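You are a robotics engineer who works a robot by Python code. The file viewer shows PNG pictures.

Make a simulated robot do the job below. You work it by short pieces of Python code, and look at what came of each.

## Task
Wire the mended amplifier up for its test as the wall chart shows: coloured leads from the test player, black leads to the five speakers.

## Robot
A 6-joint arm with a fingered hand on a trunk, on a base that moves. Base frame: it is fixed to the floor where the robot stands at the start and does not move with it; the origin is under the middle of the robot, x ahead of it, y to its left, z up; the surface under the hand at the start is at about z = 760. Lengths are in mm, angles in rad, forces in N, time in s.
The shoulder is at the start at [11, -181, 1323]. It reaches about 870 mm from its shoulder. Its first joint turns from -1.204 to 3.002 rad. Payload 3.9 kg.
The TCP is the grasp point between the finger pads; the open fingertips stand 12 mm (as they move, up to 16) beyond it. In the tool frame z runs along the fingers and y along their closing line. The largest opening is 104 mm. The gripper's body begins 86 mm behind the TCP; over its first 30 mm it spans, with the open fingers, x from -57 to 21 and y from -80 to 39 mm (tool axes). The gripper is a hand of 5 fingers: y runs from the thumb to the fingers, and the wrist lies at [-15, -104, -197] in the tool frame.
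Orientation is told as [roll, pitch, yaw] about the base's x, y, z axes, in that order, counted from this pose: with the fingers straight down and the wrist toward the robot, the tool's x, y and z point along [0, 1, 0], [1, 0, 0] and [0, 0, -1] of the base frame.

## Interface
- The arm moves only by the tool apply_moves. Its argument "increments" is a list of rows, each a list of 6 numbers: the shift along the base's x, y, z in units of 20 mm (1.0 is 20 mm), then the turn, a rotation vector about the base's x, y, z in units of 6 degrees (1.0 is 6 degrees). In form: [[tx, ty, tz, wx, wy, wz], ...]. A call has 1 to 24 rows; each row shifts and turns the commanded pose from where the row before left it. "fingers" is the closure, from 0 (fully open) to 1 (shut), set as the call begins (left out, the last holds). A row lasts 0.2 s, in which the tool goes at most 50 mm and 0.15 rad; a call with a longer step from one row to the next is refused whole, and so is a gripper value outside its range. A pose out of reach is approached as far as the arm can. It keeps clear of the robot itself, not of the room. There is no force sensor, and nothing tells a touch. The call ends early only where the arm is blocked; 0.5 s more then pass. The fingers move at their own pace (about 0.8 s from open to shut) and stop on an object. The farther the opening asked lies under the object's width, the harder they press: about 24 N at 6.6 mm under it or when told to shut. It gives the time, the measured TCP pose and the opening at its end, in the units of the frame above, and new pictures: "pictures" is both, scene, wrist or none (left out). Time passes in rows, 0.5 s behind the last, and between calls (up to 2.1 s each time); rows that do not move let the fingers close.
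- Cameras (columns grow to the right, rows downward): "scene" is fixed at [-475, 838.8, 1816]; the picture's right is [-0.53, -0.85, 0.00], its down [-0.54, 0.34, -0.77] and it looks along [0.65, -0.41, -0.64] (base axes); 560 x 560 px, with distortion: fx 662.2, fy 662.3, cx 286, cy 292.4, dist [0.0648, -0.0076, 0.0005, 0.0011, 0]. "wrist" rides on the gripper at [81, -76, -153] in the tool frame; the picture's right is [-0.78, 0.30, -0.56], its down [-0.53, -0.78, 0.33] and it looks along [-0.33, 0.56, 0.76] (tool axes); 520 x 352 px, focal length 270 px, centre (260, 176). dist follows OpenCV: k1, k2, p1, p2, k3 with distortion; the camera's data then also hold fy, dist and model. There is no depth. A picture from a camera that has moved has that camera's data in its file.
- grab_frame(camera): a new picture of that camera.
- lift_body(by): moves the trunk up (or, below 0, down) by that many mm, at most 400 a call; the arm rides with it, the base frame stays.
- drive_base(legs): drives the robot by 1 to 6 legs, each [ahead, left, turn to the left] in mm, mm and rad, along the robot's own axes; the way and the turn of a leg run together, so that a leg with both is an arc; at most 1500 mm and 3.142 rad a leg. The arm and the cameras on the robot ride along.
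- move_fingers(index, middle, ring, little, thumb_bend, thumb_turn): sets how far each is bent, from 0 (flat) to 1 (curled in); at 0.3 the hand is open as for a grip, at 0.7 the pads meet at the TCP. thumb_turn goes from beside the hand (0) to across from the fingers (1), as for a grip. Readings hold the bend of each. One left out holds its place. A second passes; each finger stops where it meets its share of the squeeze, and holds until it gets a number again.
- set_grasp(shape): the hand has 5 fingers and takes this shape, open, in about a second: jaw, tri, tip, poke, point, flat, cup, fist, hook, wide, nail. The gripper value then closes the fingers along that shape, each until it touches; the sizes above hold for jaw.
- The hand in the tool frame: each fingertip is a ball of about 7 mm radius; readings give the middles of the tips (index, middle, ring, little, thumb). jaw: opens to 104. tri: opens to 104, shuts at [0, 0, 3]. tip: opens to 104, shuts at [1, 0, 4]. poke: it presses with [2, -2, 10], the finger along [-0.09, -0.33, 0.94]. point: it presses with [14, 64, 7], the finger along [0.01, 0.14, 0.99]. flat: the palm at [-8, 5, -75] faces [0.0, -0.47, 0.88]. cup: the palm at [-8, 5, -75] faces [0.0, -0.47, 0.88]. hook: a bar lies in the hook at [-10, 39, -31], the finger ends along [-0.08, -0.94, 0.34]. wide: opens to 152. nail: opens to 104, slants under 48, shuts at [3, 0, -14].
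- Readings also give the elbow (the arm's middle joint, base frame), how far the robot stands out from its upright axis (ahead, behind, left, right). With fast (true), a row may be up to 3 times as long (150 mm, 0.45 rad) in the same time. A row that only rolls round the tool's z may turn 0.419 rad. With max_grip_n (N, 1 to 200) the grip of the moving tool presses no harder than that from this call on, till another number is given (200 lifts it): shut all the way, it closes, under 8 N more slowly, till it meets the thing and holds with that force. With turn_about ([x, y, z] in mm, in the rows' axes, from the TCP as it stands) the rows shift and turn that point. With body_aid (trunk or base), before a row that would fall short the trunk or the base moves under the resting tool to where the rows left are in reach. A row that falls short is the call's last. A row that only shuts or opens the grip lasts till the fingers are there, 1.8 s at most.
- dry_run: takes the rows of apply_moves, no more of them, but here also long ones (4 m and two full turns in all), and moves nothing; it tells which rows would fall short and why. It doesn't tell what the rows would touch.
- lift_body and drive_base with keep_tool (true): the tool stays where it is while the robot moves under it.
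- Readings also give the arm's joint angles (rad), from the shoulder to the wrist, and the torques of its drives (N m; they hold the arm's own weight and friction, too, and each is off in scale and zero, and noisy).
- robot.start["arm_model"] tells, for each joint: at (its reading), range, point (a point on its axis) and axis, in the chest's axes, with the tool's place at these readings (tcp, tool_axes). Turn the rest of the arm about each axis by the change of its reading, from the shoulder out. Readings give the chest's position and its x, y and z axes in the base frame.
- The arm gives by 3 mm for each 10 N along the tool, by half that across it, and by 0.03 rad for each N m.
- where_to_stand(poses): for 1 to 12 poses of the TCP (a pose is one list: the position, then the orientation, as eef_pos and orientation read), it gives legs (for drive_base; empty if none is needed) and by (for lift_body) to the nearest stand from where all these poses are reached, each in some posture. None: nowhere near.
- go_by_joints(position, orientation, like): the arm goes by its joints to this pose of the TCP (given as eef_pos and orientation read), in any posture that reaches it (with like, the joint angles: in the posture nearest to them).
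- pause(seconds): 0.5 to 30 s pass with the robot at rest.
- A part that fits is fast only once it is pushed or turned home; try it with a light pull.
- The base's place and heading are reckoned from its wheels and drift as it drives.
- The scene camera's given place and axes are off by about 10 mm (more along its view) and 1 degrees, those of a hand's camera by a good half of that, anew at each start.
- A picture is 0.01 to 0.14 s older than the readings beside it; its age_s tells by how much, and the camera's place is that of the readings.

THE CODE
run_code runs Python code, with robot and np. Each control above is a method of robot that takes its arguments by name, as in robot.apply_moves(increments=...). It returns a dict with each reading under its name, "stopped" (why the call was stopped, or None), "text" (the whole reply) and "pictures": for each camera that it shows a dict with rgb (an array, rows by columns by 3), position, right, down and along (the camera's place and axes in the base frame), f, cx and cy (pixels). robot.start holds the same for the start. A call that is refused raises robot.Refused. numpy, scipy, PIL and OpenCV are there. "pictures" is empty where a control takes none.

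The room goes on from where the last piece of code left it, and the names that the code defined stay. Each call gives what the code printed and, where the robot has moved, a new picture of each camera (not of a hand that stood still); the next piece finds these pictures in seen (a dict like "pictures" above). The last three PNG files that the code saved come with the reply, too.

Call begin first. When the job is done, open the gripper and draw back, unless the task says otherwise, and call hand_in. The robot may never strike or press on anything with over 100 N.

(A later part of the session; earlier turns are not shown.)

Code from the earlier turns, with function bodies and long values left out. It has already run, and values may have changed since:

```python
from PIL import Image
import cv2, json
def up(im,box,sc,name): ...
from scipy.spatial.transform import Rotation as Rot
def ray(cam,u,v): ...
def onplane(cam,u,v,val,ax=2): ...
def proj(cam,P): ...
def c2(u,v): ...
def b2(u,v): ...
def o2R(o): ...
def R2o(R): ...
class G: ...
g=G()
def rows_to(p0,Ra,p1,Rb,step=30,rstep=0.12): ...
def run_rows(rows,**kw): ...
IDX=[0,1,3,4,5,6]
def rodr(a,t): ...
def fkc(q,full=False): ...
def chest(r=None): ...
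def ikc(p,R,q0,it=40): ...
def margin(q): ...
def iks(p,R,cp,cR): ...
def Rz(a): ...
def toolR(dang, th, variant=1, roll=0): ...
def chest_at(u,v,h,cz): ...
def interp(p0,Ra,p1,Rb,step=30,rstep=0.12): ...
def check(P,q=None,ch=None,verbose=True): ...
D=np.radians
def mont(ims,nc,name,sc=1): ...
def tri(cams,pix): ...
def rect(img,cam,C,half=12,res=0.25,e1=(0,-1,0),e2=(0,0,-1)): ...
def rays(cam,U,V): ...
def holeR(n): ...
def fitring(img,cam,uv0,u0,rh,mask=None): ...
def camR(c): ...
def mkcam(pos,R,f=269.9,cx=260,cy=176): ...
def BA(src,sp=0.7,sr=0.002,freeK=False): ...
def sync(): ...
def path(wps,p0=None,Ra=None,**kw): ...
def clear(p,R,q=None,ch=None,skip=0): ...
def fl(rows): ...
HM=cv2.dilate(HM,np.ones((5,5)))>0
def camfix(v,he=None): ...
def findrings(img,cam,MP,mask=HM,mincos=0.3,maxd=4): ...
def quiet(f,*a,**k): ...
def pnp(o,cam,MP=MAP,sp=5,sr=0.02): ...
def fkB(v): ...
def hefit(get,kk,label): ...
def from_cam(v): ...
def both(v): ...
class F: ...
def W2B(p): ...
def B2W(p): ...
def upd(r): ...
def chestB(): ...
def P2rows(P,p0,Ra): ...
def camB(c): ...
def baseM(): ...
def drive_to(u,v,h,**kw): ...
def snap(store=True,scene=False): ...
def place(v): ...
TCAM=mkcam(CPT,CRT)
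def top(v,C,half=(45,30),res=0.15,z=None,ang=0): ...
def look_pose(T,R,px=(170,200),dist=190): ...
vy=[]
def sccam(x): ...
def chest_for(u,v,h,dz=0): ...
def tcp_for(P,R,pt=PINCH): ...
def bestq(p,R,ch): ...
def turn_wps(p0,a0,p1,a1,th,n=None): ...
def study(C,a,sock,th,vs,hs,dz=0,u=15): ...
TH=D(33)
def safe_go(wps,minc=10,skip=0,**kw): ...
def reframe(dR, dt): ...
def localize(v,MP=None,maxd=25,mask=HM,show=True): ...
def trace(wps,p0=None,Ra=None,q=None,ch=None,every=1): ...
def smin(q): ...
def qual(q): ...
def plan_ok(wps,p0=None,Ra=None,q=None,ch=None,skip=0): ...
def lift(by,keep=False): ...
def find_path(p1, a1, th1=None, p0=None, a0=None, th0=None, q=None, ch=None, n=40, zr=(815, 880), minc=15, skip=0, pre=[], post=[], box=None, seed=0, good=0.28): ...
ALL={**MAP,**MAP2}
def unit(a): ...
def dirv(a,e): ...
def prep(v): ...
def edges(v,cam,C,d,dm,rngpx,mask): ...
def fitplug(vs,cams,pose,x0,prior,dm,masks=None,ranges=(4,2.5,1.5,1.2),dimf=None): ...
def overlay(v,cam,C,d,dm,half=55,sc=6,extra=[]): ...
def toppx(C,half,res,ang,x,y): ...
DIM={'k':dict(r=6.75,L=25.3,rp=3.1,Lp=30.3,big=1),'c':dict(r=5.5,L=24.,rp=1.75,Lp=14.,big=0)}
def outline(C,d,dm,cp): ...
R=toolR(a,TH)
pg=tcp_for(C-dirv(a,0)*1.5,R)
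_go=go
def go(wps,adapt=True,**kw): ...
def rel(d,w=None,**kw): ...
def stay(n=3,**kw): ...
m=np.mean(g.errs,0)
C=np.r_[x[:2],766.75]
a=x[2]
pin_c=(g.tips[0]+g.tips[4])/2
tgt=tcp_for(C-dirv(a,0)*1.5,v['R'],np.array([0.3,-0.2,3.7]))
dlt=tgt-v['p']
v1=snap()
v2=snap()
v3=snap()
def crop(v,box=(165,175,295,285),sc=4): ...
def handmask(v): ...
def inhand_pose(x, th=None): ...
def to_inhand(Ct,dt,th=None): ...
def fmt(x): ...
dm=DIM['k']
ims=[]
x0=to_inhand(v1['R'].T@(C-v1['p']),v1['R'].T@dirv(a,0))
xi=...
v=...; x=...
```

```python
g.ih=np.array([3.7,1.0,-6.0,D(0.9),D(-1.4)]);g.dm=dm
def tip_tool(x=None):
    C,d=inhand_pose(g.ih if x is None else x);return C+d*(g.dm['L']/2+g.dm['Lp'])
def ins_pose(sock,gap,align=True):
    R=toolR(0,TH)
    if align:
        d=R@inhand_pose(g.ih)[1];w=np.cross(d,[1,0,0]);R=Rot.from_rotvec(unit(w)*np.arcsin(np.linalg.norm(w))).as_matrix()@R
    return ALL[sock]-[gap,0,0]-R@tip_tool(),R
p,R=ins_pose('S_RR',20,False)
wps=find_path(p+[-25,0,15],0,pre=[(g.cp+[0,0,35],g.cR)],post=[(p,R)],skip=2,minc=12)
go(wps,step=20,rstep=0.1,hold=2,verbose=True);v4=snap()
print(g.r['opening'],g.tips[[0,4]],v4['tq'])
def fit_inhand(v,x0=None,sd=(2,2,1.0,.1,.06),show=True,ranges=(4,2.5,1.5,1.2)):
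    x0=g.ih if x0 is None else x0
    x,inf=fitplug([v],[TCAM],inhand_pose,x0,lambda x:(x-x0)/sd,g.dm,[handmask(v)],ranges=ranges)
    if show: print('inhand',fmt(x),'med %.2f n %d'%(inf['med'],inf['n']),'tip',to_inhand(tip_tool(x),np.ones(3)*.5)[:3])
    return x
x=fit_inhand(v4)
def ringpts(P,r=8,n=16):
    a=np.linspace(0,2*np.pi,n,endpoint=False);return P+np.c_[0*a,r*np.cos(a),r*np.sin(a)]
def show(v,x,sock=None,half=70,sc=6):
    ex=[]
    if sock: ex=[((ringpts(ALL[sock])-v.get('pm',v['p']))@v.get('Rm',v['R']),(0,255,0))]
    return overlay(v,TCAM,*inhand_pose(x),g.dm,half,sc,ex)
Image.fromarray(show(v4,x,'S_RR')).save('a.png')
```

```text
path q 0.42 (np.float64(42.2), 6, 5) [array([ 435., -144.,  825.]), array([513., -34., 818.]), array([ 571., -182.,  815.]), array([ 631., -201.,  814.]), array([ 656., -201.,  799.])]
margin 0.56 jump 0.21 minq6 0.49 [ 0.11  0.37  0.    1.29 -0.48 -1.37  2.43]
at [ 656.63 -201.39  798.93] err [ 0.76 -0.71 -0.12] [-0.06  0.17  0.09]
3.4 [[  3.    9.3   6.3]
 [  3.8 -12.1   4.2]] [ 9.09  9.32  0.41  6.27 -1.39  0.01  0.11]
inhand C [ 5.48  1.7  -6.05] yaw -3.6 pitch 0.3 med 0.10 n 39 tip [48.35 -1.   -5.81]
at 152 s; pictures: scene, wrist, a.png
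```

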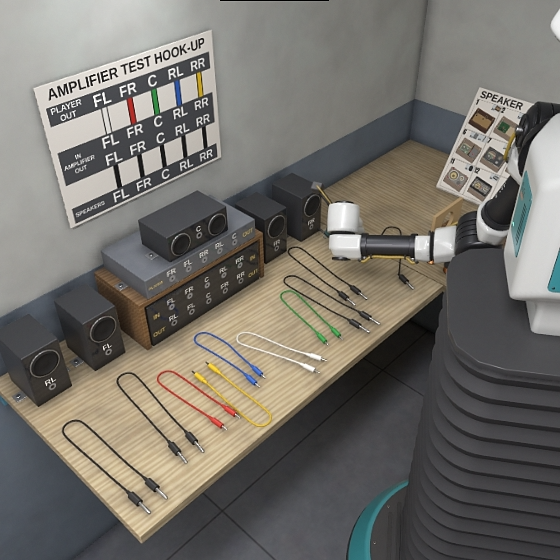

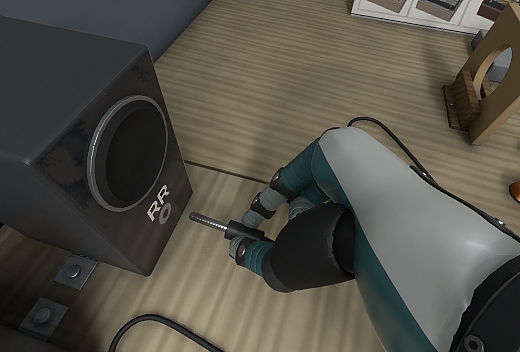

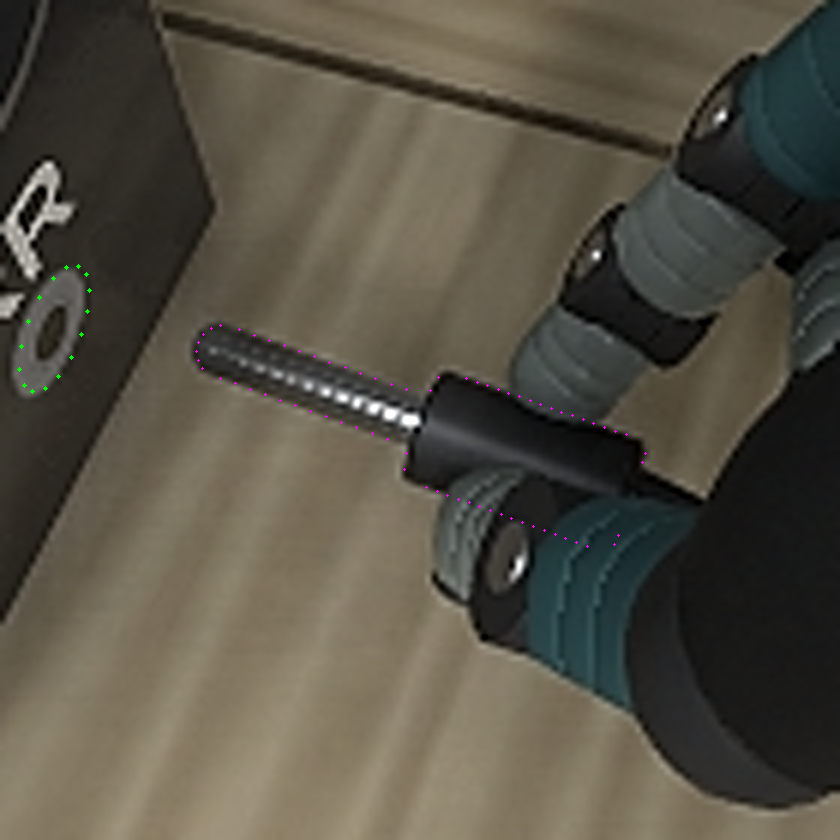

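```python
def measure(sock,show_=True,loc=True,sd=(2,2,1.0,.1,.06),ranges=(4,2.5,1.5,1.2)):
    v=snap()
    x=fit_inhand(v,sd=sd,show=False,ranges=ranges)
    M=handmask(v).astype(np.uint8);C,d=inhand_pose(x)
    a,b=proj(TCAM,[C-d*20,tip_tool(x)]);cv2.line(M,tuple(np.round(a).astype(int)),tuple(np.round(b).astype(int)),1,13)
    o=localize(v,ALL,mask=(M>0)|HM,show=False,maxd=12) if loc else None
    p,R=(v['pm'],v['Rm']) if o else (v['p'],v['R'])
    tip=p+R@tip_tool(x)-ALL[sock];dd=R@d
    v['x']=x;v['tip']=tip;v['dir']=dd
    if show_: print(fmt(x),'| rings',len(o or []),'tip-sock',tip,'dir %.1f %.1f'%(np.degrees(np.arctan2(dd[1],dd[0])),np.degrees(np.arcsin(dd[2]))),'| p-cmd',p-g.cp,'op',g.r['opening'])
    return v
for i in range(3):
    stay(5);v=measure('S_RR');print(g.tips[[0,4]].ravel())
g.ih=v['x']
def correct(v,gap,gain=1,rot=True,**kw):
    p,R=v.get('pm',v['p']),v.get('Rm',v['R'])
    w=np.cross(v['dir'],[1,0,0])*rot;dR=Rot.from_rotvec(w).as_matrix()
    arm=R@tip_tool(v['x']);d=-(v['tip']+[gap,0,0])*[1,gain,gain]+arm-dR@arm
    return rel(d,w,step=6,hold=1,**kw)
correct(v,12);v=measure('S_RR');g.ih=v['x']
correct(v,3,rot=False);v=measure('S_RR');g.ih=v['x']
Image.fromarray(show(v,v['x'],'S_RR')).save('a.png')
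```

```text
C [ 5.45  1.85 -5.71] yaw -3.2 pitch 1.4 | rings 1 tip-sock [-18.06  -3.19   1.21] dir -3.1 1.3 | p-cmd [ 0.27 -0.76 -1.04] op 3.4
[  3.    9.3   6.3   3.8 -12.1   4.2]
C [ 5.42  1.94 -5.48] yaw -3.0 pitch 2.0 | rings 1 tip-sock [-18.09  -2.94   1.91] dir -2.9 1.9 | p-cmd [ 0.29 -0.75 -1.05] op 3.4
[  3.    9.3   6.3   3.8 -12.1   4.2]
C [ 5.47  1.8  -5.81] yaw -3.3 pitch 1.2 | rings 1 tip-sock [-18.04  -3.3    1.03] dir -3.2 1.1 | p-cmd [ 0.29 -0.72 -1.01] op 3.4
[  3.    9.3   6.3   3.8 -12.1   4.2]
C [ 5.38  2.02 -5.32] yaw -3.1 pitch 1.7 | rings 1 tip-sock [-12.69   0.47   2.41] dir -0.1 0.6 | p-cmd [-0.24 -0.17  0.48] op 3.4
no rings
C [ 5.32  2.2  -4.94] yaw -3.0 pitch 2.3 | rings 0 tip-sock [-3.3  -0.44  0.27] dir -0.0 1.1 | p-cmd [-0.48 -0.84 -0.04] op 3.4
at 157 s; pictures: scene, wrist, a.png
```

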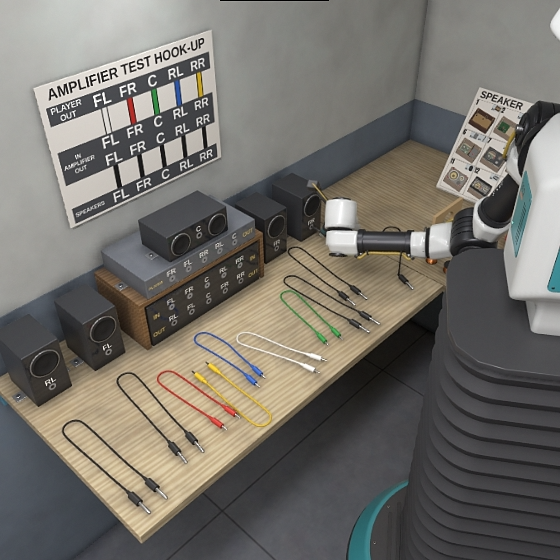

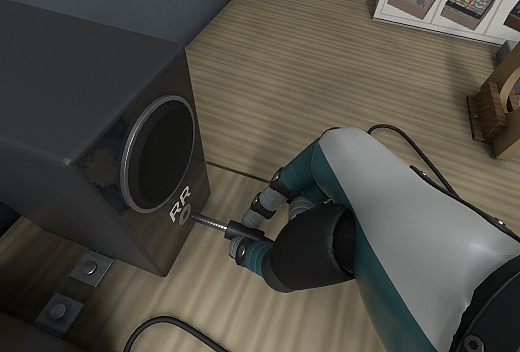

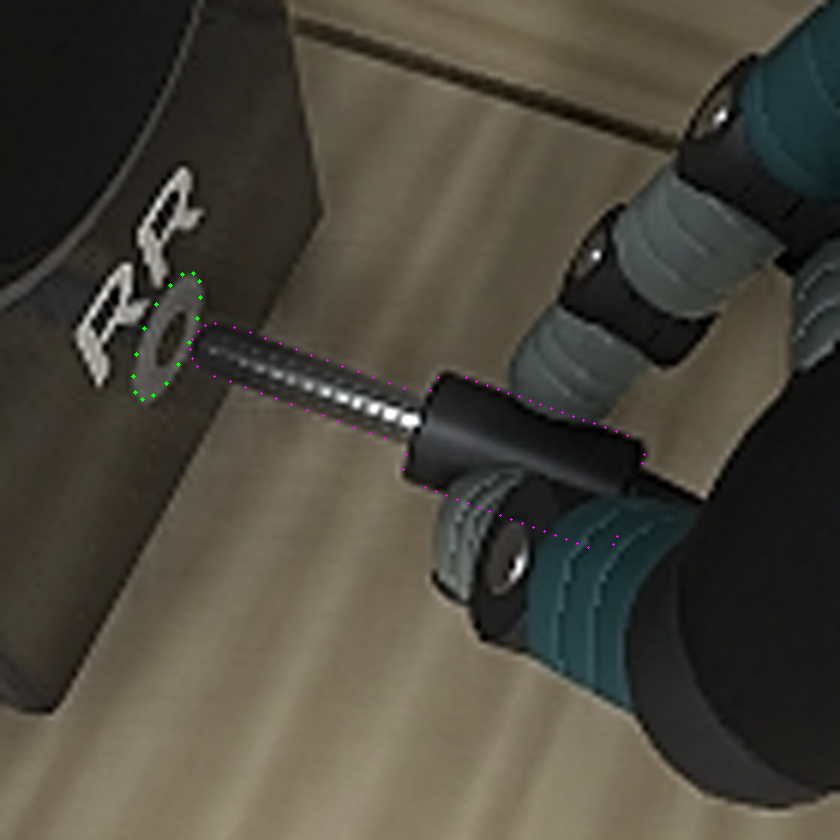

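```python
TQS=np.array([.5,.5,.3,.1,.1,.08])
def tq(): return np.array(g.r['joint torques'])[IDX]
def force(dtq,pt=None):
    cp,cR=chestB();pp,RR,pts,axs=fkc(g.q,True);P=pp+RR@(tip_tool() if pt is None else pt)
    J=(np.cross(axs,P-pts)/1000)@cR.T
    return -np.linalg.lstsq(np.r_[J/TQS[:,None],np.eye(3)/30],np.r_[dtq/TQS,0,0,0],rcond=None)[0]
rel([0,0.1,0.6]);rel([1,0,0]);T0=[tq()]
for i in range(3): stay(1);T0.append(tq())
print(np.array(T0));T0=np.mean(T0,0)
ims=[];dep=-2.3
for i in range(6):
    rel([1.5,0,0],tol=8,rtol=4);dep+=1.5;v=snap();f=force(tq()-T0)
    print('depth %.1f'%dep,'F',f,'dtq',tq()-T0,'p-cmd',v['p']-g.cp,g.tips[[0,4]].ravel());ims.append(crop(v,(160,180,280,270),4))
    if np.linalg.norm(f)>12: break
mont(ims,3,'a.png')
```

```text
[[10.73  9.13  5.9  -1.42 -0.09  0.08]
 [10.49  8.66  5.74 -1.33 -0.01  0.12]
 [10.02  8.64  5.91 -1.37  0.04  0.1 ]
 [10.24  8.64  5.91 -1.31  0.04  0.11]]
depth -0.8 F [-0.56  0.28  0.42] dtq [ 0.41 -0.24 -0.45 -0.05  0.   -0.05] p-cmd [ 0.09 -1.09  0.49] [  3.    9.3   6.3   3.8 -12.1   4.2]
depth 0.7 F [ 0.09  0.03 -0.01] dtq [ 0.3  -0.19 -0.23 -0.05 -0.03 -0.06] p-cmd [0.23 0.05 0.3 ] [  3.    9.3   6.3   3.8 -12.1   4.2]
depth 2.2 F [-1.01  0.77  0.76] dtq [ 0.19  0.39 -0.42  0.01 -0.05 -0.04] p-cmd [ 0.4  -0.63  0.11] [  3.    9.3   6.3   3.8 -12.1   4.2]
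depth 3.7 F [-0.42 -0.17 -0.17] dtq [ 0.64 -0.21 -0.07 -0.11  0.11 -0.02] p-cmd [ 0.14 -0.53  0.82] [  3.    9.3   6.3   3.8 -12.1   4.2]
depth 5.2 F [-2.43  1.04  1.  ] dtq [ 0.52  1.   -0.25 -0.04  0.11 -0.01] p-cmd [-0.44 -0.41 -0.4 ] [  3.    9.3   6.3   3.8 -12.1   4.2]
depth 6.7 F [-1.11  0.14  0.39] dtq [ 0.54  0.02 -0.21 -0.07  0.12 -0.04] p-cmd [ 0.3  -1.01  0.16] [  3.    9.3   6.3   3.8 -12.1   4.2]
at 163 s; pictures: scene, wrist, a.png
```

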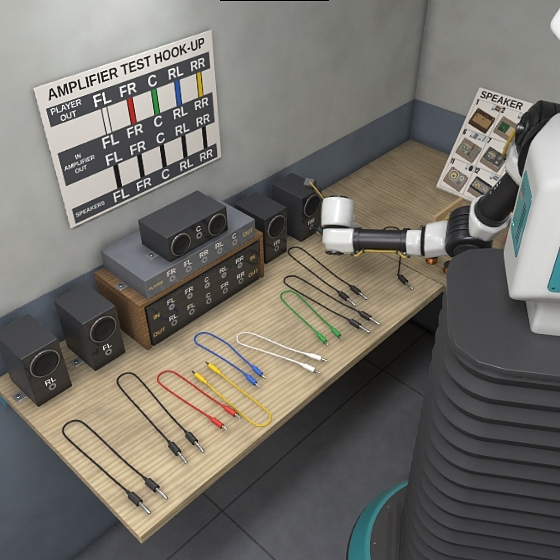

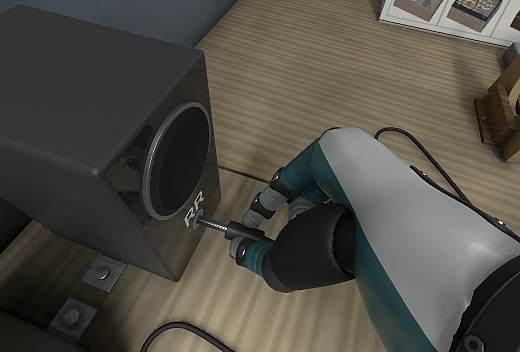

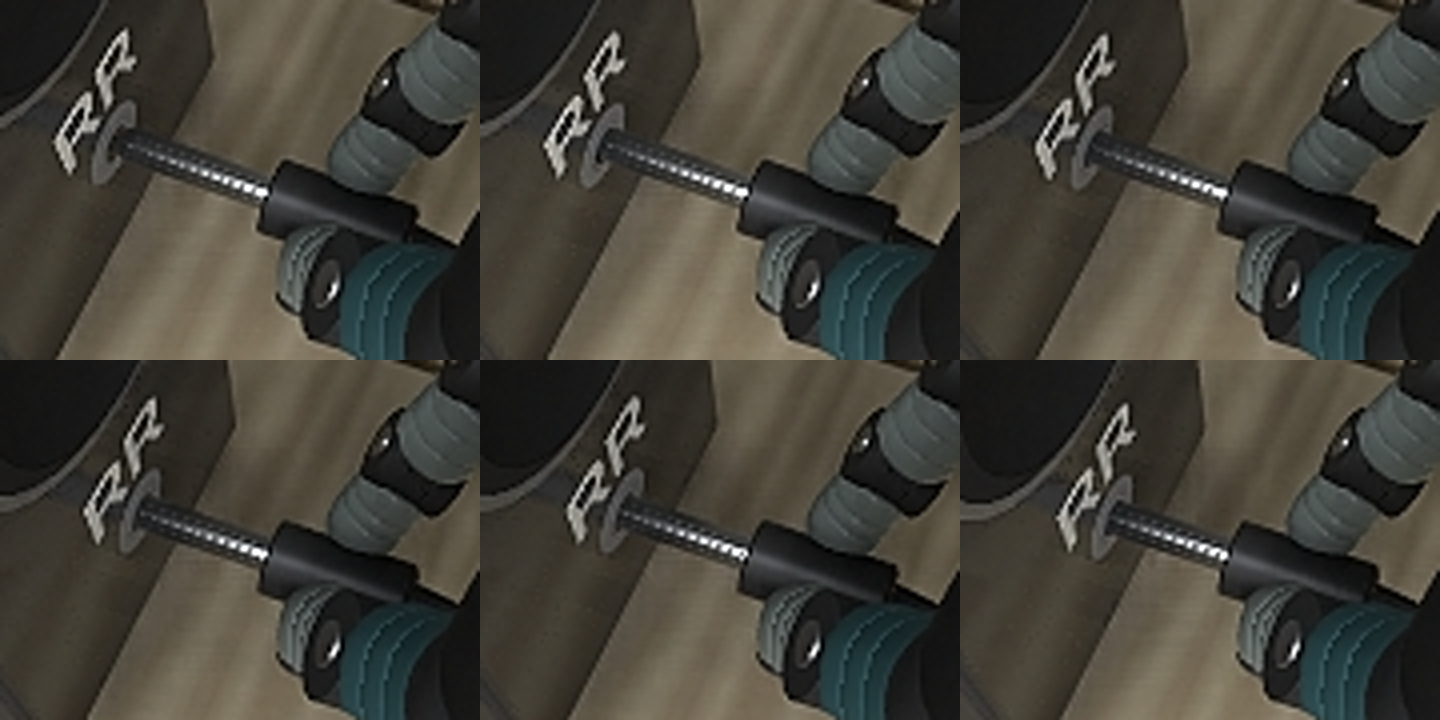

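```python
ims=[]
for st in [3,3,3,3,3,2,2,1.5,1.5,1.5,1.5,1.5]:
    rel([st,0,0],tol=8,rtol=4);dep+=st;v=snap();f=force(tq()-T0)
    print('depth %.1f'%dep,'F',f,'p-cmd',v['p']-g.cp,g.tips[[0,4]].ravel());ims.append(crop(v,(180,180,280,270),4))
    if np.linalg.norm(f)>14: break
mont(ims,4,'a.png')
```

```text
depth 9.7 F [-3.38  0.75  1.47] p-cmd [-1.08 -0.25 -0.29] [  3.    9.3   6.3   3.  -12.5   4.5]
depth 12.7 F [-6.93  1.27  1.91] p-cmd [-1.58 -0.81  1.09] [  2.1   8.1   4.2   3.  -12.5   4.5]
depth 15.7 F [-10.39   1.81   3.64] p-cmd [-2.96 -1.85  0.81] [  1.2   7.7   4.1   2.  -12.    2.7]
depth 18.7 F [-14.9    2.23   4.46] p-cmd [-4.65 -1.02  0.35] [  1.2   7.7   4.1   2.  -12.    2.7]
at 165 s; pictures: scene, wrist, a.png
```

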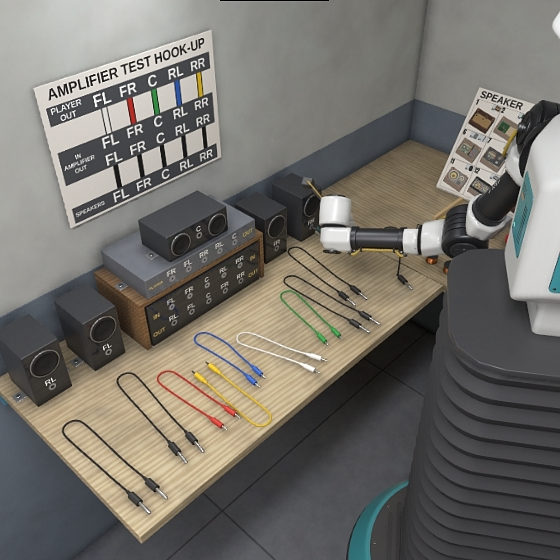

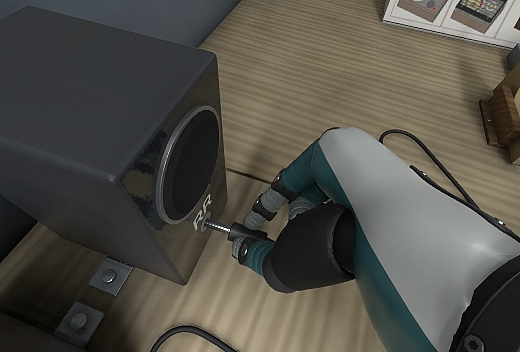

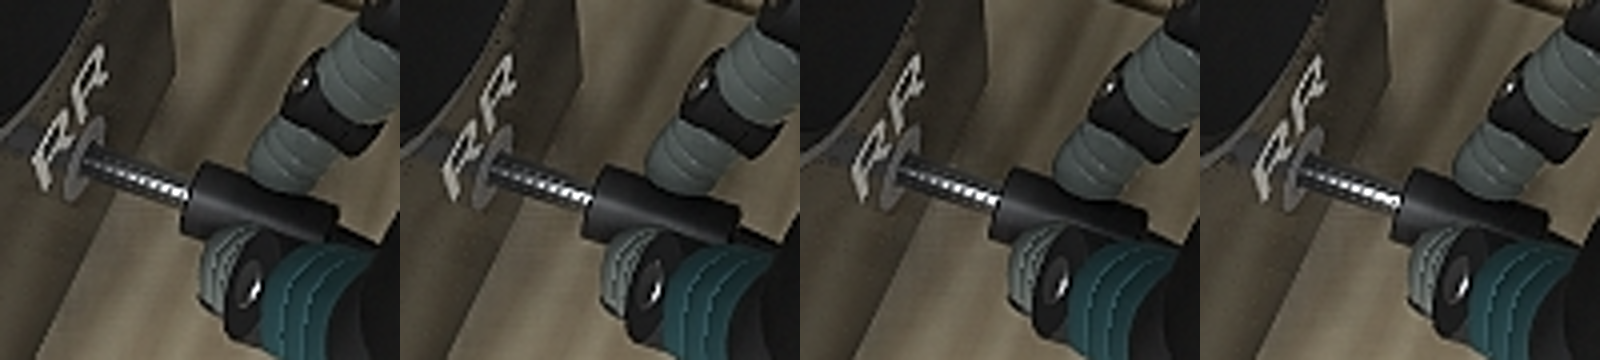

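```python
v=snap()
def fit_in(v,sock,x0,sd=(2,1.0,.5,.1,.06)):
    M=handmask(v).astype(np.uint8);S=(ALL[sock]-v['p'])@v['R'];n=np.array([1.,0,0])@v['R']
    a,b=proj(TCAM,[S+n*3,S+n*40]);cv2.line(M,tuple(np.round(a).astype(int)),tuple(np.round(b).astype(int)),1,18)
    def prior(x):
        C,d=inhand_pose(x);e=C+d*((S-C)@n)/(d@n)-S
        return np.r_[(x-x0)/sd,e/0.6]
    x,inf=fitplug([v],[TCAM],inhand_pose,x0,prior,g.dm,[M>0]);C,d=inhand_pose(x)
    dd=v['R']@d;out=(S-C)@n-g.dm['L']/2
    print(fmt(x),'dir %.1f %.1f'%(np.degrees(np.arctan2(dd[1],dd[0])),np.degrees(np.arcsin(dd[2]))),'gap %.1f'%out,'body-axis off',(v['p']+v['R']@C-ALL[sock])[1:])
    return x
x=fit_in(v,'S_RR',np.array([3.7,1.5,-6,D(-2),0]))
print(np.degrees(Rot.from_matrix(v['R']@g.cR.T).as_rotvec()),tq()-T0)
Image.fromarray(show(v,x,'S_RR',50,10)).save('a.png')
up(robot.grab_frame(camera='scene')['pictures']['scene']['rgb'],(290,190,350,250),12,'b.png')
```

```text
C [ 3.05  1.5  -6.28] yaw -5.4 pitch 3.5 dir -2.5 2.1 gap 18.0 body-axis off [-1.33 -0.87]
[-0.18  0.23 -0.28] [ 4.09  3.74  0.42 -0.26  1.65  0.27]
at 165 s; pictures: a.png, b.png
```

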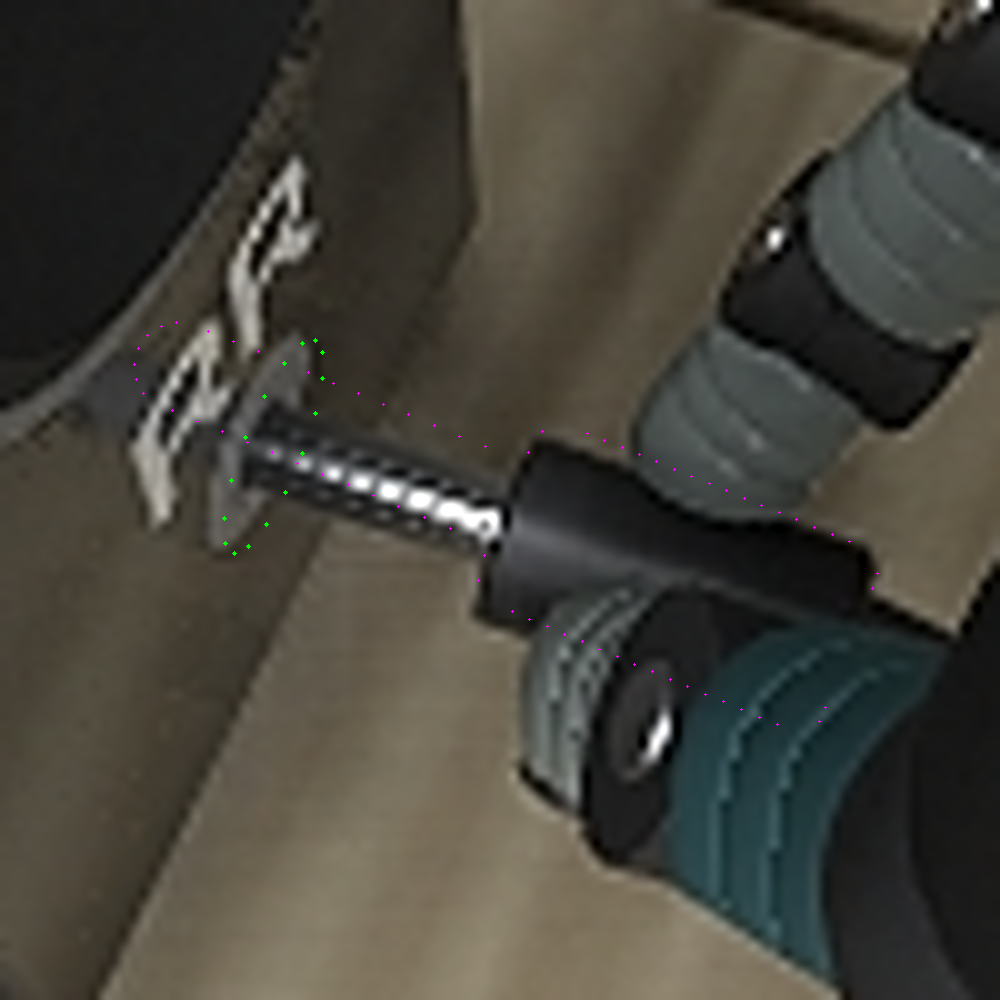

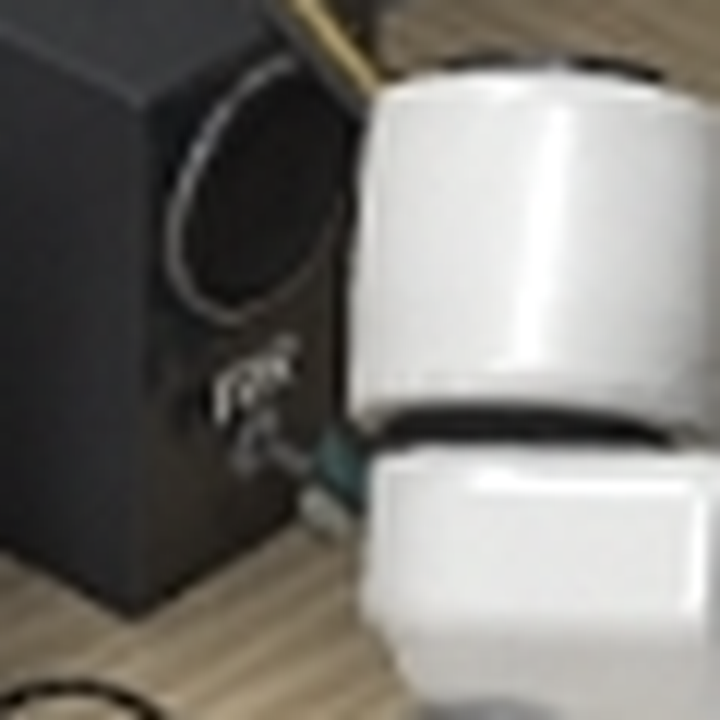

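```python
rel([-3,0,0],tol=8,rtol=4);dep-=3
cur=np.zeros(3);ims=[]
for off in [(0,0),(1.5,0),(1,1),(0,1.5),(-1,1),(-1.5,0),(-1,-1),(0,-1.5),(1,-1),(1.5,0),(0,0)]:
    o=np.array([0,*off]);rel(o-cur+[1e-3,0,0],tol=8,rtol=4);cur=o;v=snap();f=force(tq()-T0)
    print(off,'F',f,'p-cmd',v['p']-g.cp,g.tips[[0,4]].ravel());ims.append(crop(v,(180,180,280,270),4))
mont(ims,4,'a.png')
```

```text
(0, 0) F [-9.21  1.3   2.26] p-cmd [-2.96 -1.76  0.17] [  1.2   7.7   4.1   2.  -12.    2.7]
(1.5, 0) F [-6.85  0.46  1.68] p-cmd [-2.51 -2.21  0.05] [  1.2   7.7   4.1   2.  -12.    2.7]
(1, 1) F [-9.49  0.85  3.08] p-cmd [-2.43 -1.55 -0.74] [  1.2   7.7   4.1   2.  -12.    2.7]
(0, 1.5) F [-7.4   1.01  6.21] p-cmd [-0.64 -0.67  3.08] [ 2.2  2.9  2.8  4.3 -6.5  1.4]
(-1, 1) F [-5.71  1.68  6.37] p-cmd [0.01 0.45 3.82] [ 2.2  2.9  2.8  4.3 -6.5  1.4]
(-1.5, 0) F [-7.66  2.59  8.04] p-cmd [-0.    0.88  4.69] [ 2.2  2.9  2.8  4.3 -6.5  1.4]
(-1, -1) F [-8.06  1.38  9.48] p-cmd [0.05 0.36 5.63] [ 2.2  2.9  2.8  4.3 -6.5  1.4]
(0, -1.5) F [-5.53  0.91  8.16] p-cmd [-0.06 -1.62  5.84] [ 2.2  2.9  2.8  4.3 -6.5  1.4]
(1, -1) F [-7.22 -0.32  9.64] p-cmd [-0.12 -1.95  5.46] [ 2.2  2.9  2.8  4.3 -6.5  1.4]
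(1.5, 0) F [-4.17 -2.05  7.01] p-cmd [-0.19 -2.03  5.03] [ 2.2  2.9  2.8  4.3 -6.5  1.4]
(0, 0) F [-9.49  0.88  9.87] p-cmd [-0.17 -0.72  5.05] [ 2.2  2.9  2.8  4.3 -6.5  1.4]
at 170 s; pictures: scene, wrist, a.png
```

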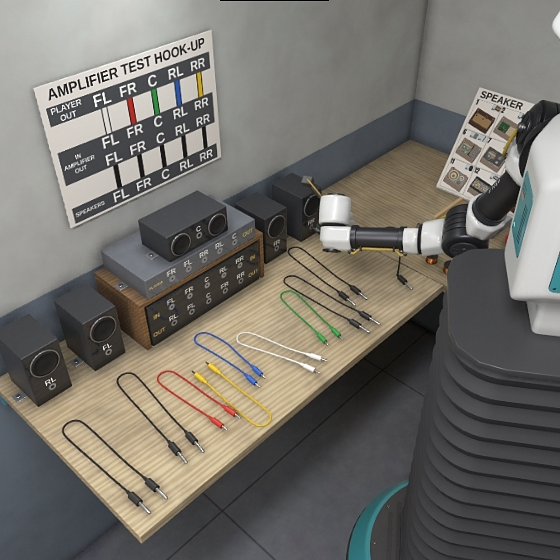

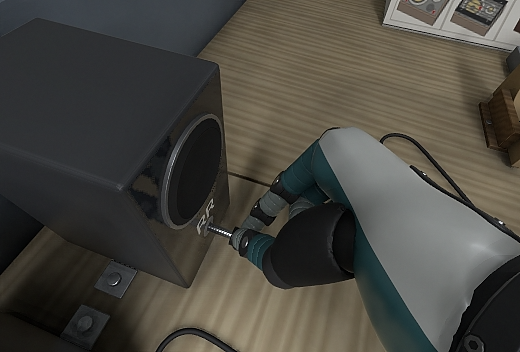

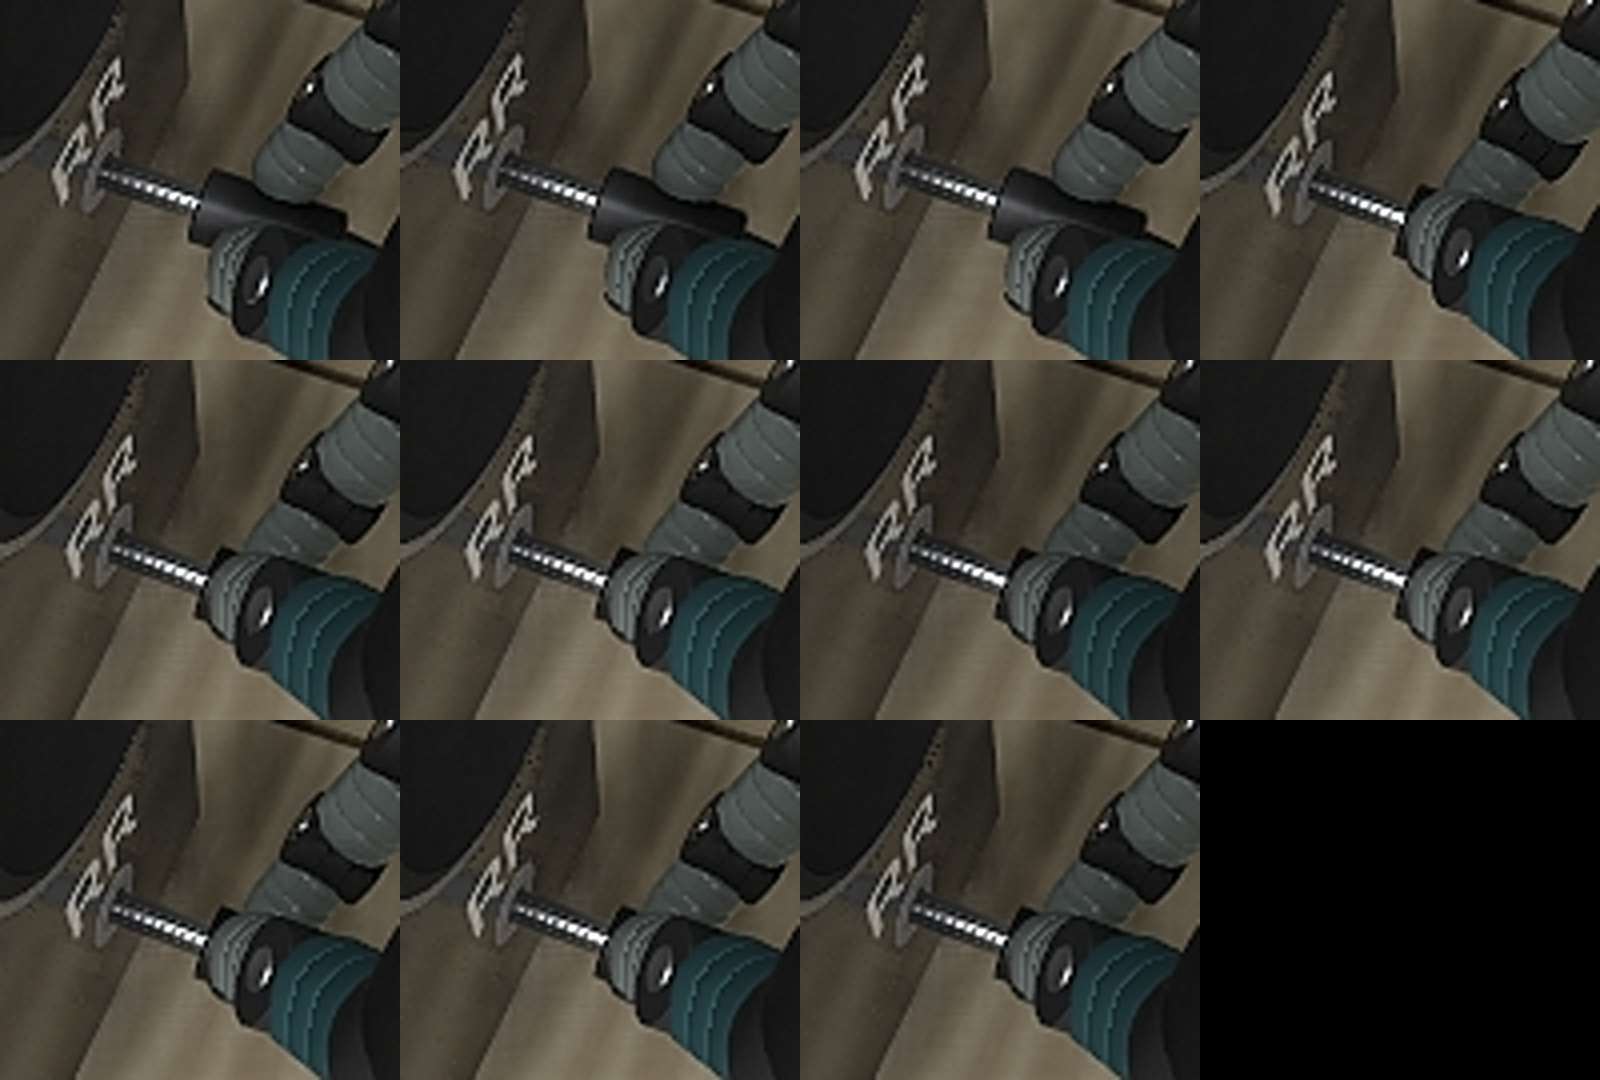

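```python
rel([-2,0,6],tol=9,rtol=4);stay(4,fingers=0.72);v=snap();print(force(tq()-T0),v['p']-g.cp,v['p'])
ims=[crop(v,(170,170,290,280),5)]
rel([-20,0,12],hold=1);v5=snap();ims.append(crop(v5,(140,170,260,280),5))
safe_go([(np.array([645,-185,810.]),toolR(D(15),D(50)))],hold=2,skip=2);v6=snap()
mont(ims,2,'a.png')
up(v6['rgb'],(130,150,290,290),7,'b.png')
```

```text
[-0.82  0.21  0.08] [1.06 0.04 0.73] [ 689.71 -200.89  803.86]
at 175 s; pictures: scene, wrist, a.png, b.png
```

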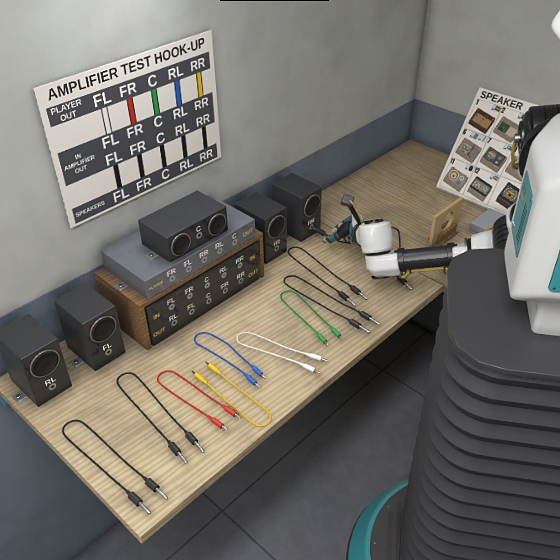

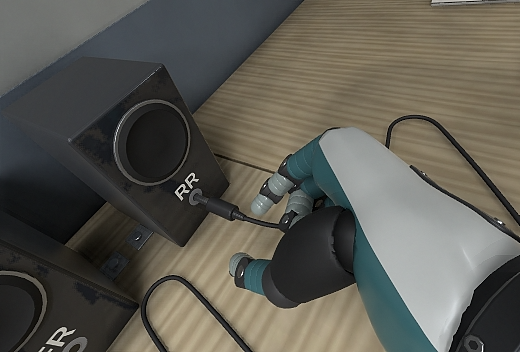

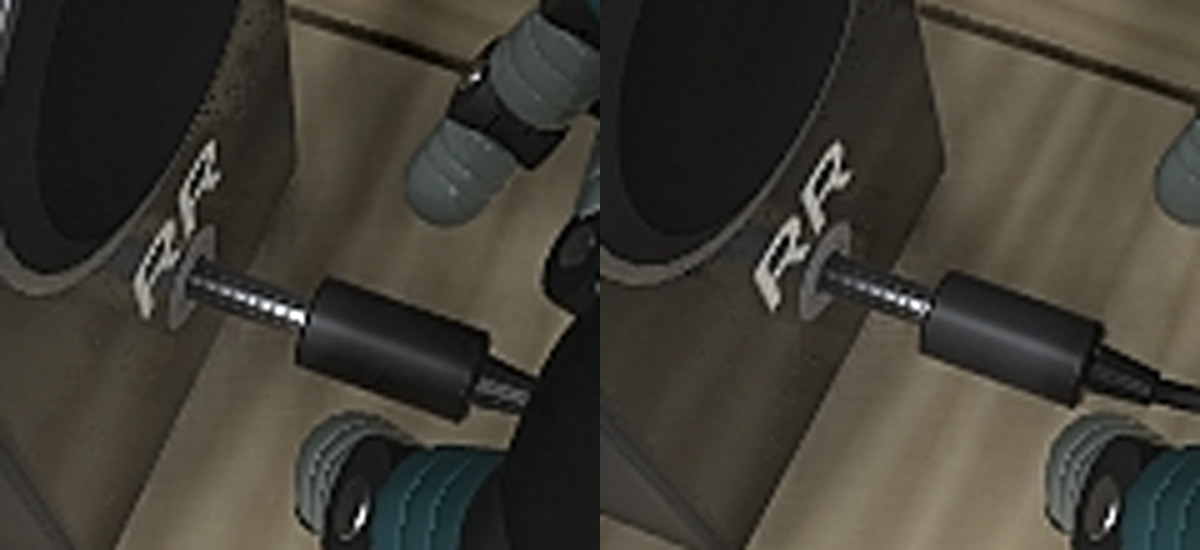

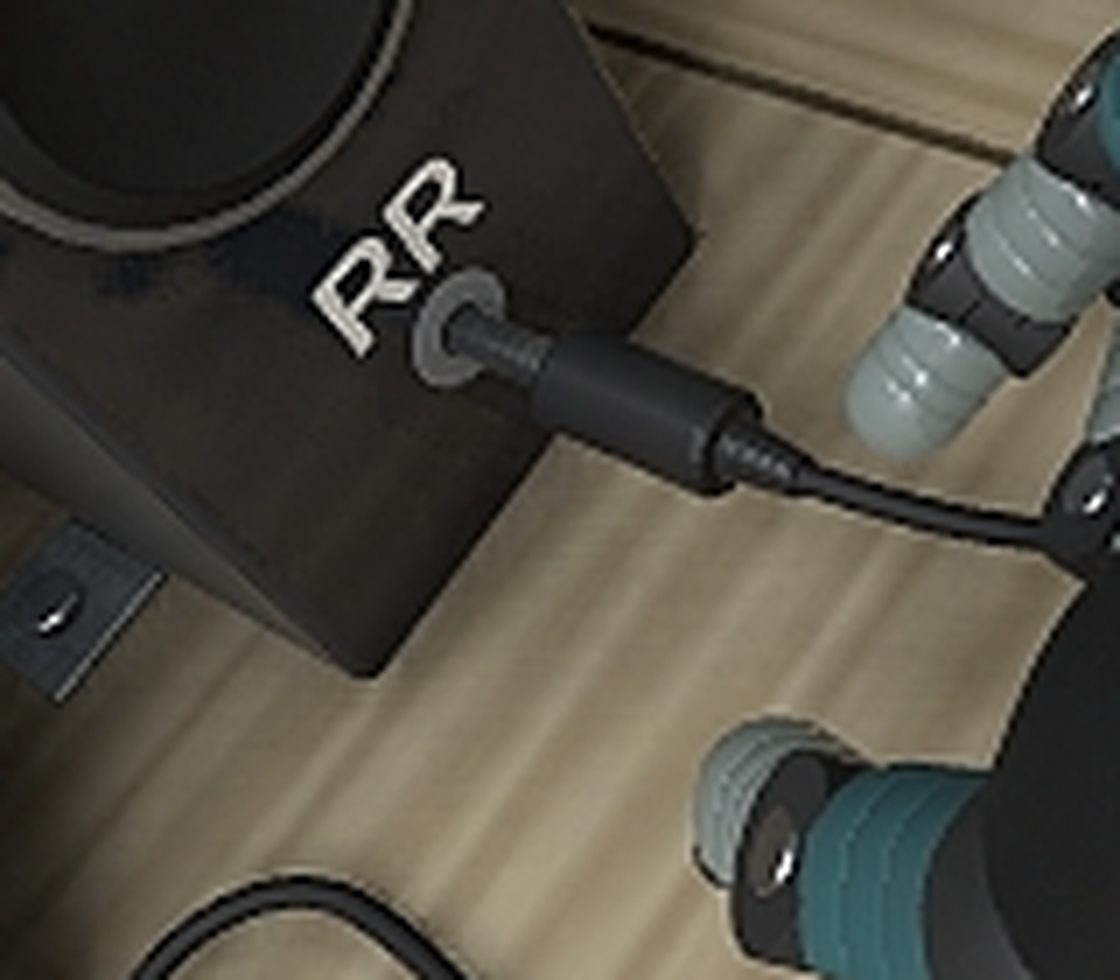

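```python
S=ALL['S_RR']
def sockpose(x,S): 
    d=dirv(x[1],x[2]);return S-d*(x[0]+g.dm['L']/2),d
def fit_socketed(vs,sock,gap0,sd=0.08,ranges=(4,2.5,1.5,1.2)):
    S=ALL[sock];Ms=[]
    for v in vs:
        M=handmask(v).astype(np.uint8);a,b=proj(v['cam'],[S+[-3,0,0],S+[40,0,0]]);cv2.line(M,tuple(np.round(a).astype(int)),tuple(np.round(b).astype(int)),1,13);Ms.append(M>0)
    x,inf=fitplug(vs,[v['cam'] for v in vs],lambda x:sockpose(x,S+x[3:]),[gap0,0,0,0,0,0],lambda x:np.r_[x[1:3]/sd,x[3:]/0.4],g.dm,Ms,ranges=ranges)
    print('gap %.1f yaw %.1f pitch %.1f'%(x[0],*np.degrees(x[1:3])),x[3:],'med %.2f'%inf['med']);return x
for v in (v5,v6): place(v)
xs=fit_socketed([v5,v6],'S_RR',19)
mont([overlay(v,v['cam'],*sockpose(xs,S+xs[3:]),g.dm,50,6) for v in (v5,v6)],2,'a.png')
def ihpt(a,l,u_): return inhand_pose(np.array([a,l,u_,0,0.]))[0]
R=toolR(0,TH);C,d=sockpose(xs,S)
pg=C-d*1.5-R@ihpt(3.3,0.8,-2.5)
safe_go([(pg+[-8,0,18],R)],skip=2);go([(pg,R)],step=6,hold=1,verbose=True);v7=snap();T0=tq()
stay(5,fingers=1);v8=snap();print(g.r['opening'],g.tips[[0,4]].ravel(),force(tq()-T0))
mont([crop(v,(170,170,290,280),5) for v in (v7,v8)],2,'b.png')
```

```text
gap 19.0 yaw 0.4 pitch 0.8 [-0.    0.58 -0.02] med 0.24
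margin 0.57 jump 0.04 minq6 1.29 [ 0.22  0.37  0.    1.12 -0.49 -1.29  2.43]
at [ 686.74 -201.78  794.23] err [ 0.64 -1.76  0.17] [-0.23 -0.23 -0.11]
8.8 [  0.6   9.9   4.2   0.4 -11.7   2.8] [0.38 0.73 0.03]
at 180 s; pictures: scene, wrist, a.png, b.png
```

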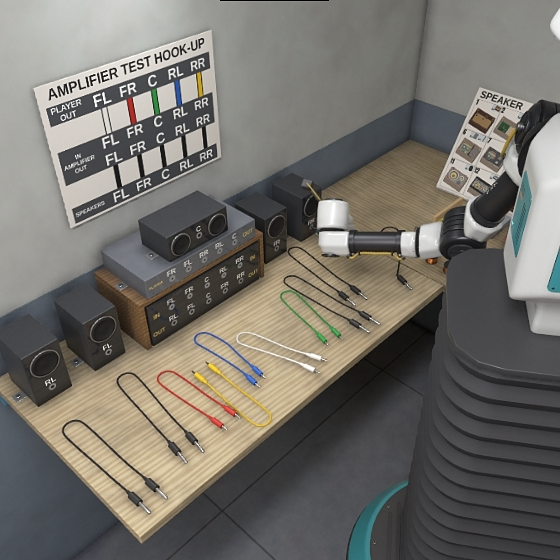

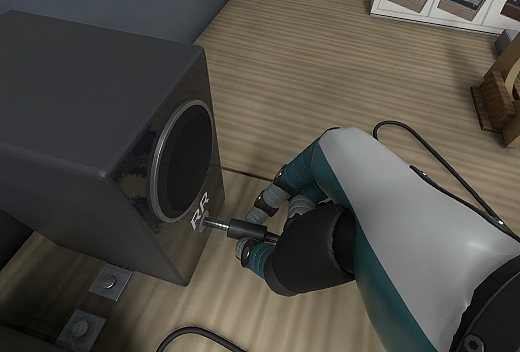

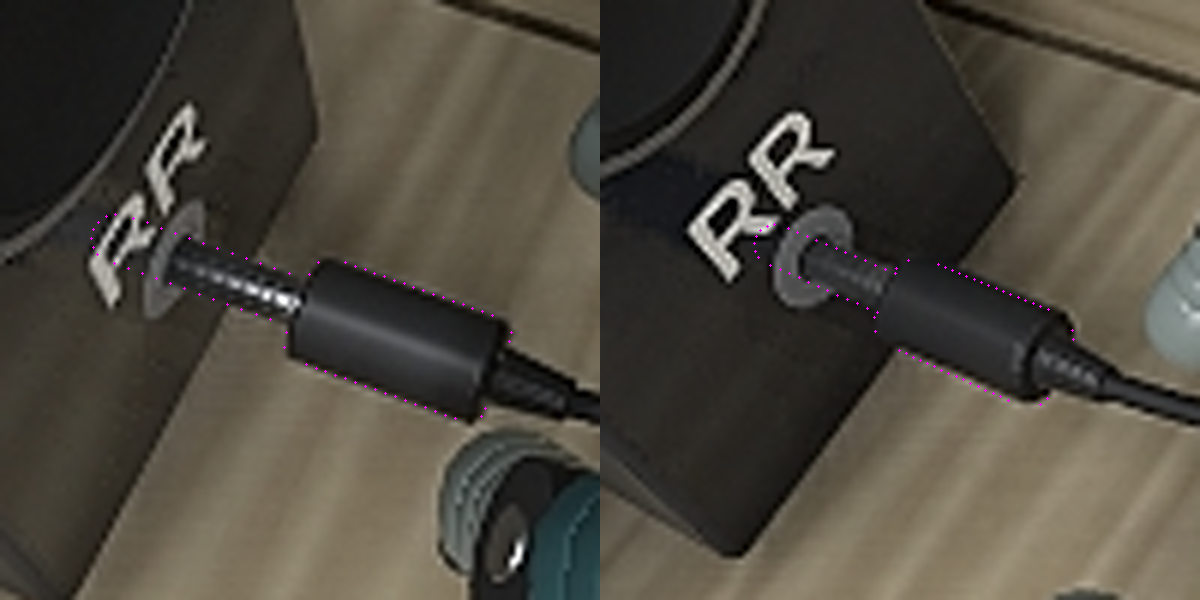

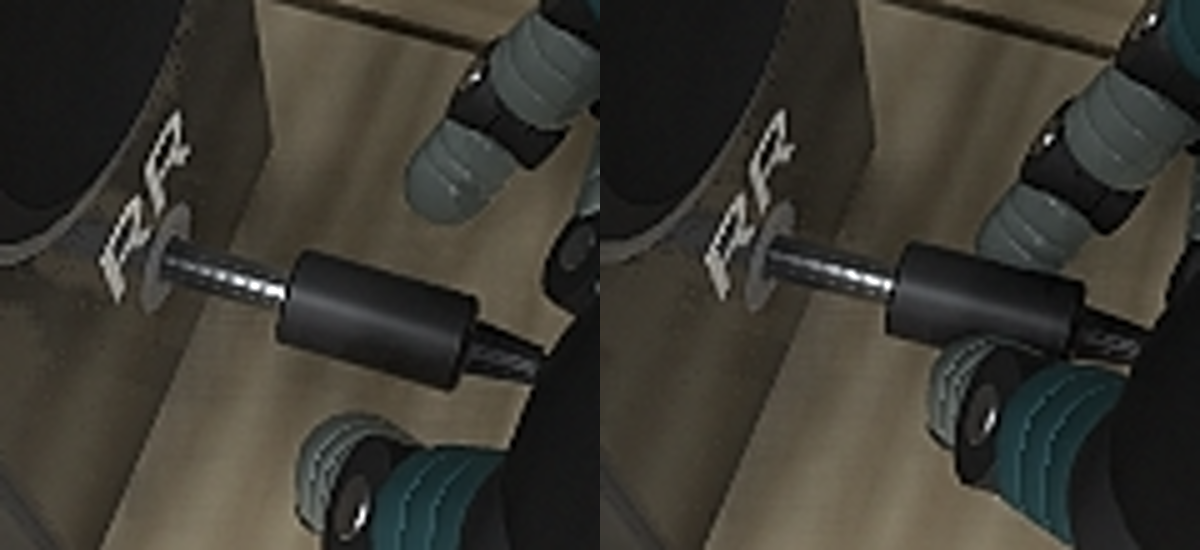

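```python
rel([0,1.3,0]);rel([0.5,0,0]);T0=tq();tot=0.5;ims=[]
def gap_est(v,sock):
    return None
for st in [2.5]*14:
    rel([st,0,0],tol=12,rtol=4);tot+=st;v=snap();f=force(tq()-T0)
    print('adv %.1f'%tot,'F',f,'p-cmd',v['p']-g.cp,g.tips[[0,4]].ravel());ims.append(crop(v,(180,180,280,270),4))
    if np.linalg.norm(f)>22: break
mont(ims,4,'a.png')
```

```text
adv 3.0 F [-4.79  0.75  1.43] p-cmd [-0.75 -0.51  0.24] [  0.9  11.7   4.4  -0.1 -11.    2.5]
adv 5.5 F [-4.6   1.29  2.16] p-cmd [-0.29 -0.65 -0.51] [  0.9  11.7   4.4  -0.1 -11.    2.5]
adv 8.0 F [-2.77  0.27  0.89] p-cmd [-0.12 -0.81 -0.37] [  0.9  11.7   4.4  -0.1 -11.    2.5]
adv 10.5 F [-5.88 -0.02  1.08] p-cmd [-2.4  -1.16  0.03] [  0.9  11.7   4.4  -0.1 -11.    2.5]
adv 13.0 F [-11.36   1.39   2.75] p-cmd [-3.42 -0.92 -0.18] [  0.9  11.7   4.4  -1.3 -11.5   3. ]
adv 15.5 F [-13.51   1.39   2.63] p-cmd [-4.45 -0.68  0.2 ] [  0.9  11.7   4.4  -1.3 -11.5   3. ]
adv 18.0 F [-16.96   2.04   3.43] p-cmd [-6.02 -1.05  0.63] [  0.9  11.7   4.4  -1.3 -11.5   3. ]
adv 20.5 F [-15.05   3.12   3.93] p-cmd [-5.7  -0.24  0.17] [  1.1  10.    3.8  -2.2 -11.3   1.6]
adv 23.0 F [-13.35   2.09   2.75] p-cmd [-4.9  -0.55  0.61] [  1.2  10.5   3.8  -2.2 -11.3   1.6]
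adv 25.5 F [-15.37   3.16   4.45] p-cmd [-5.38 -0.63  0.52] [  1.2  10.5   3.8  -2.2 -11.3   1.6]
adv 28.0 F [-14.1    1.62   2.45] p-cmd [-5.44 -1.13  1.1 ] [  1.2  10.5   3.8  -2.2 -11.3   1.6]
adv 30.5 F [-19.3    3.24   5.45] p-cmd [-6.62 -0.94  0.65] [  1.2  10.5   3.8  -2.5 -11.1   2.4]
adv 33.0 F [-20.43   2.32   5.92] p-cmd [-7.98  0.03  1.13] [  1.2  10.5   3.8  -4.  -10.9   2. ]
adv 35.5 F [-23.48   3.99   7.03] p-cmd [-9.27 -0.2   1.  ] [  1.2  10.5   3.8  -6.1 -10.9   2.6]
at 190 s; pictures: scene, wrist, a.png
```

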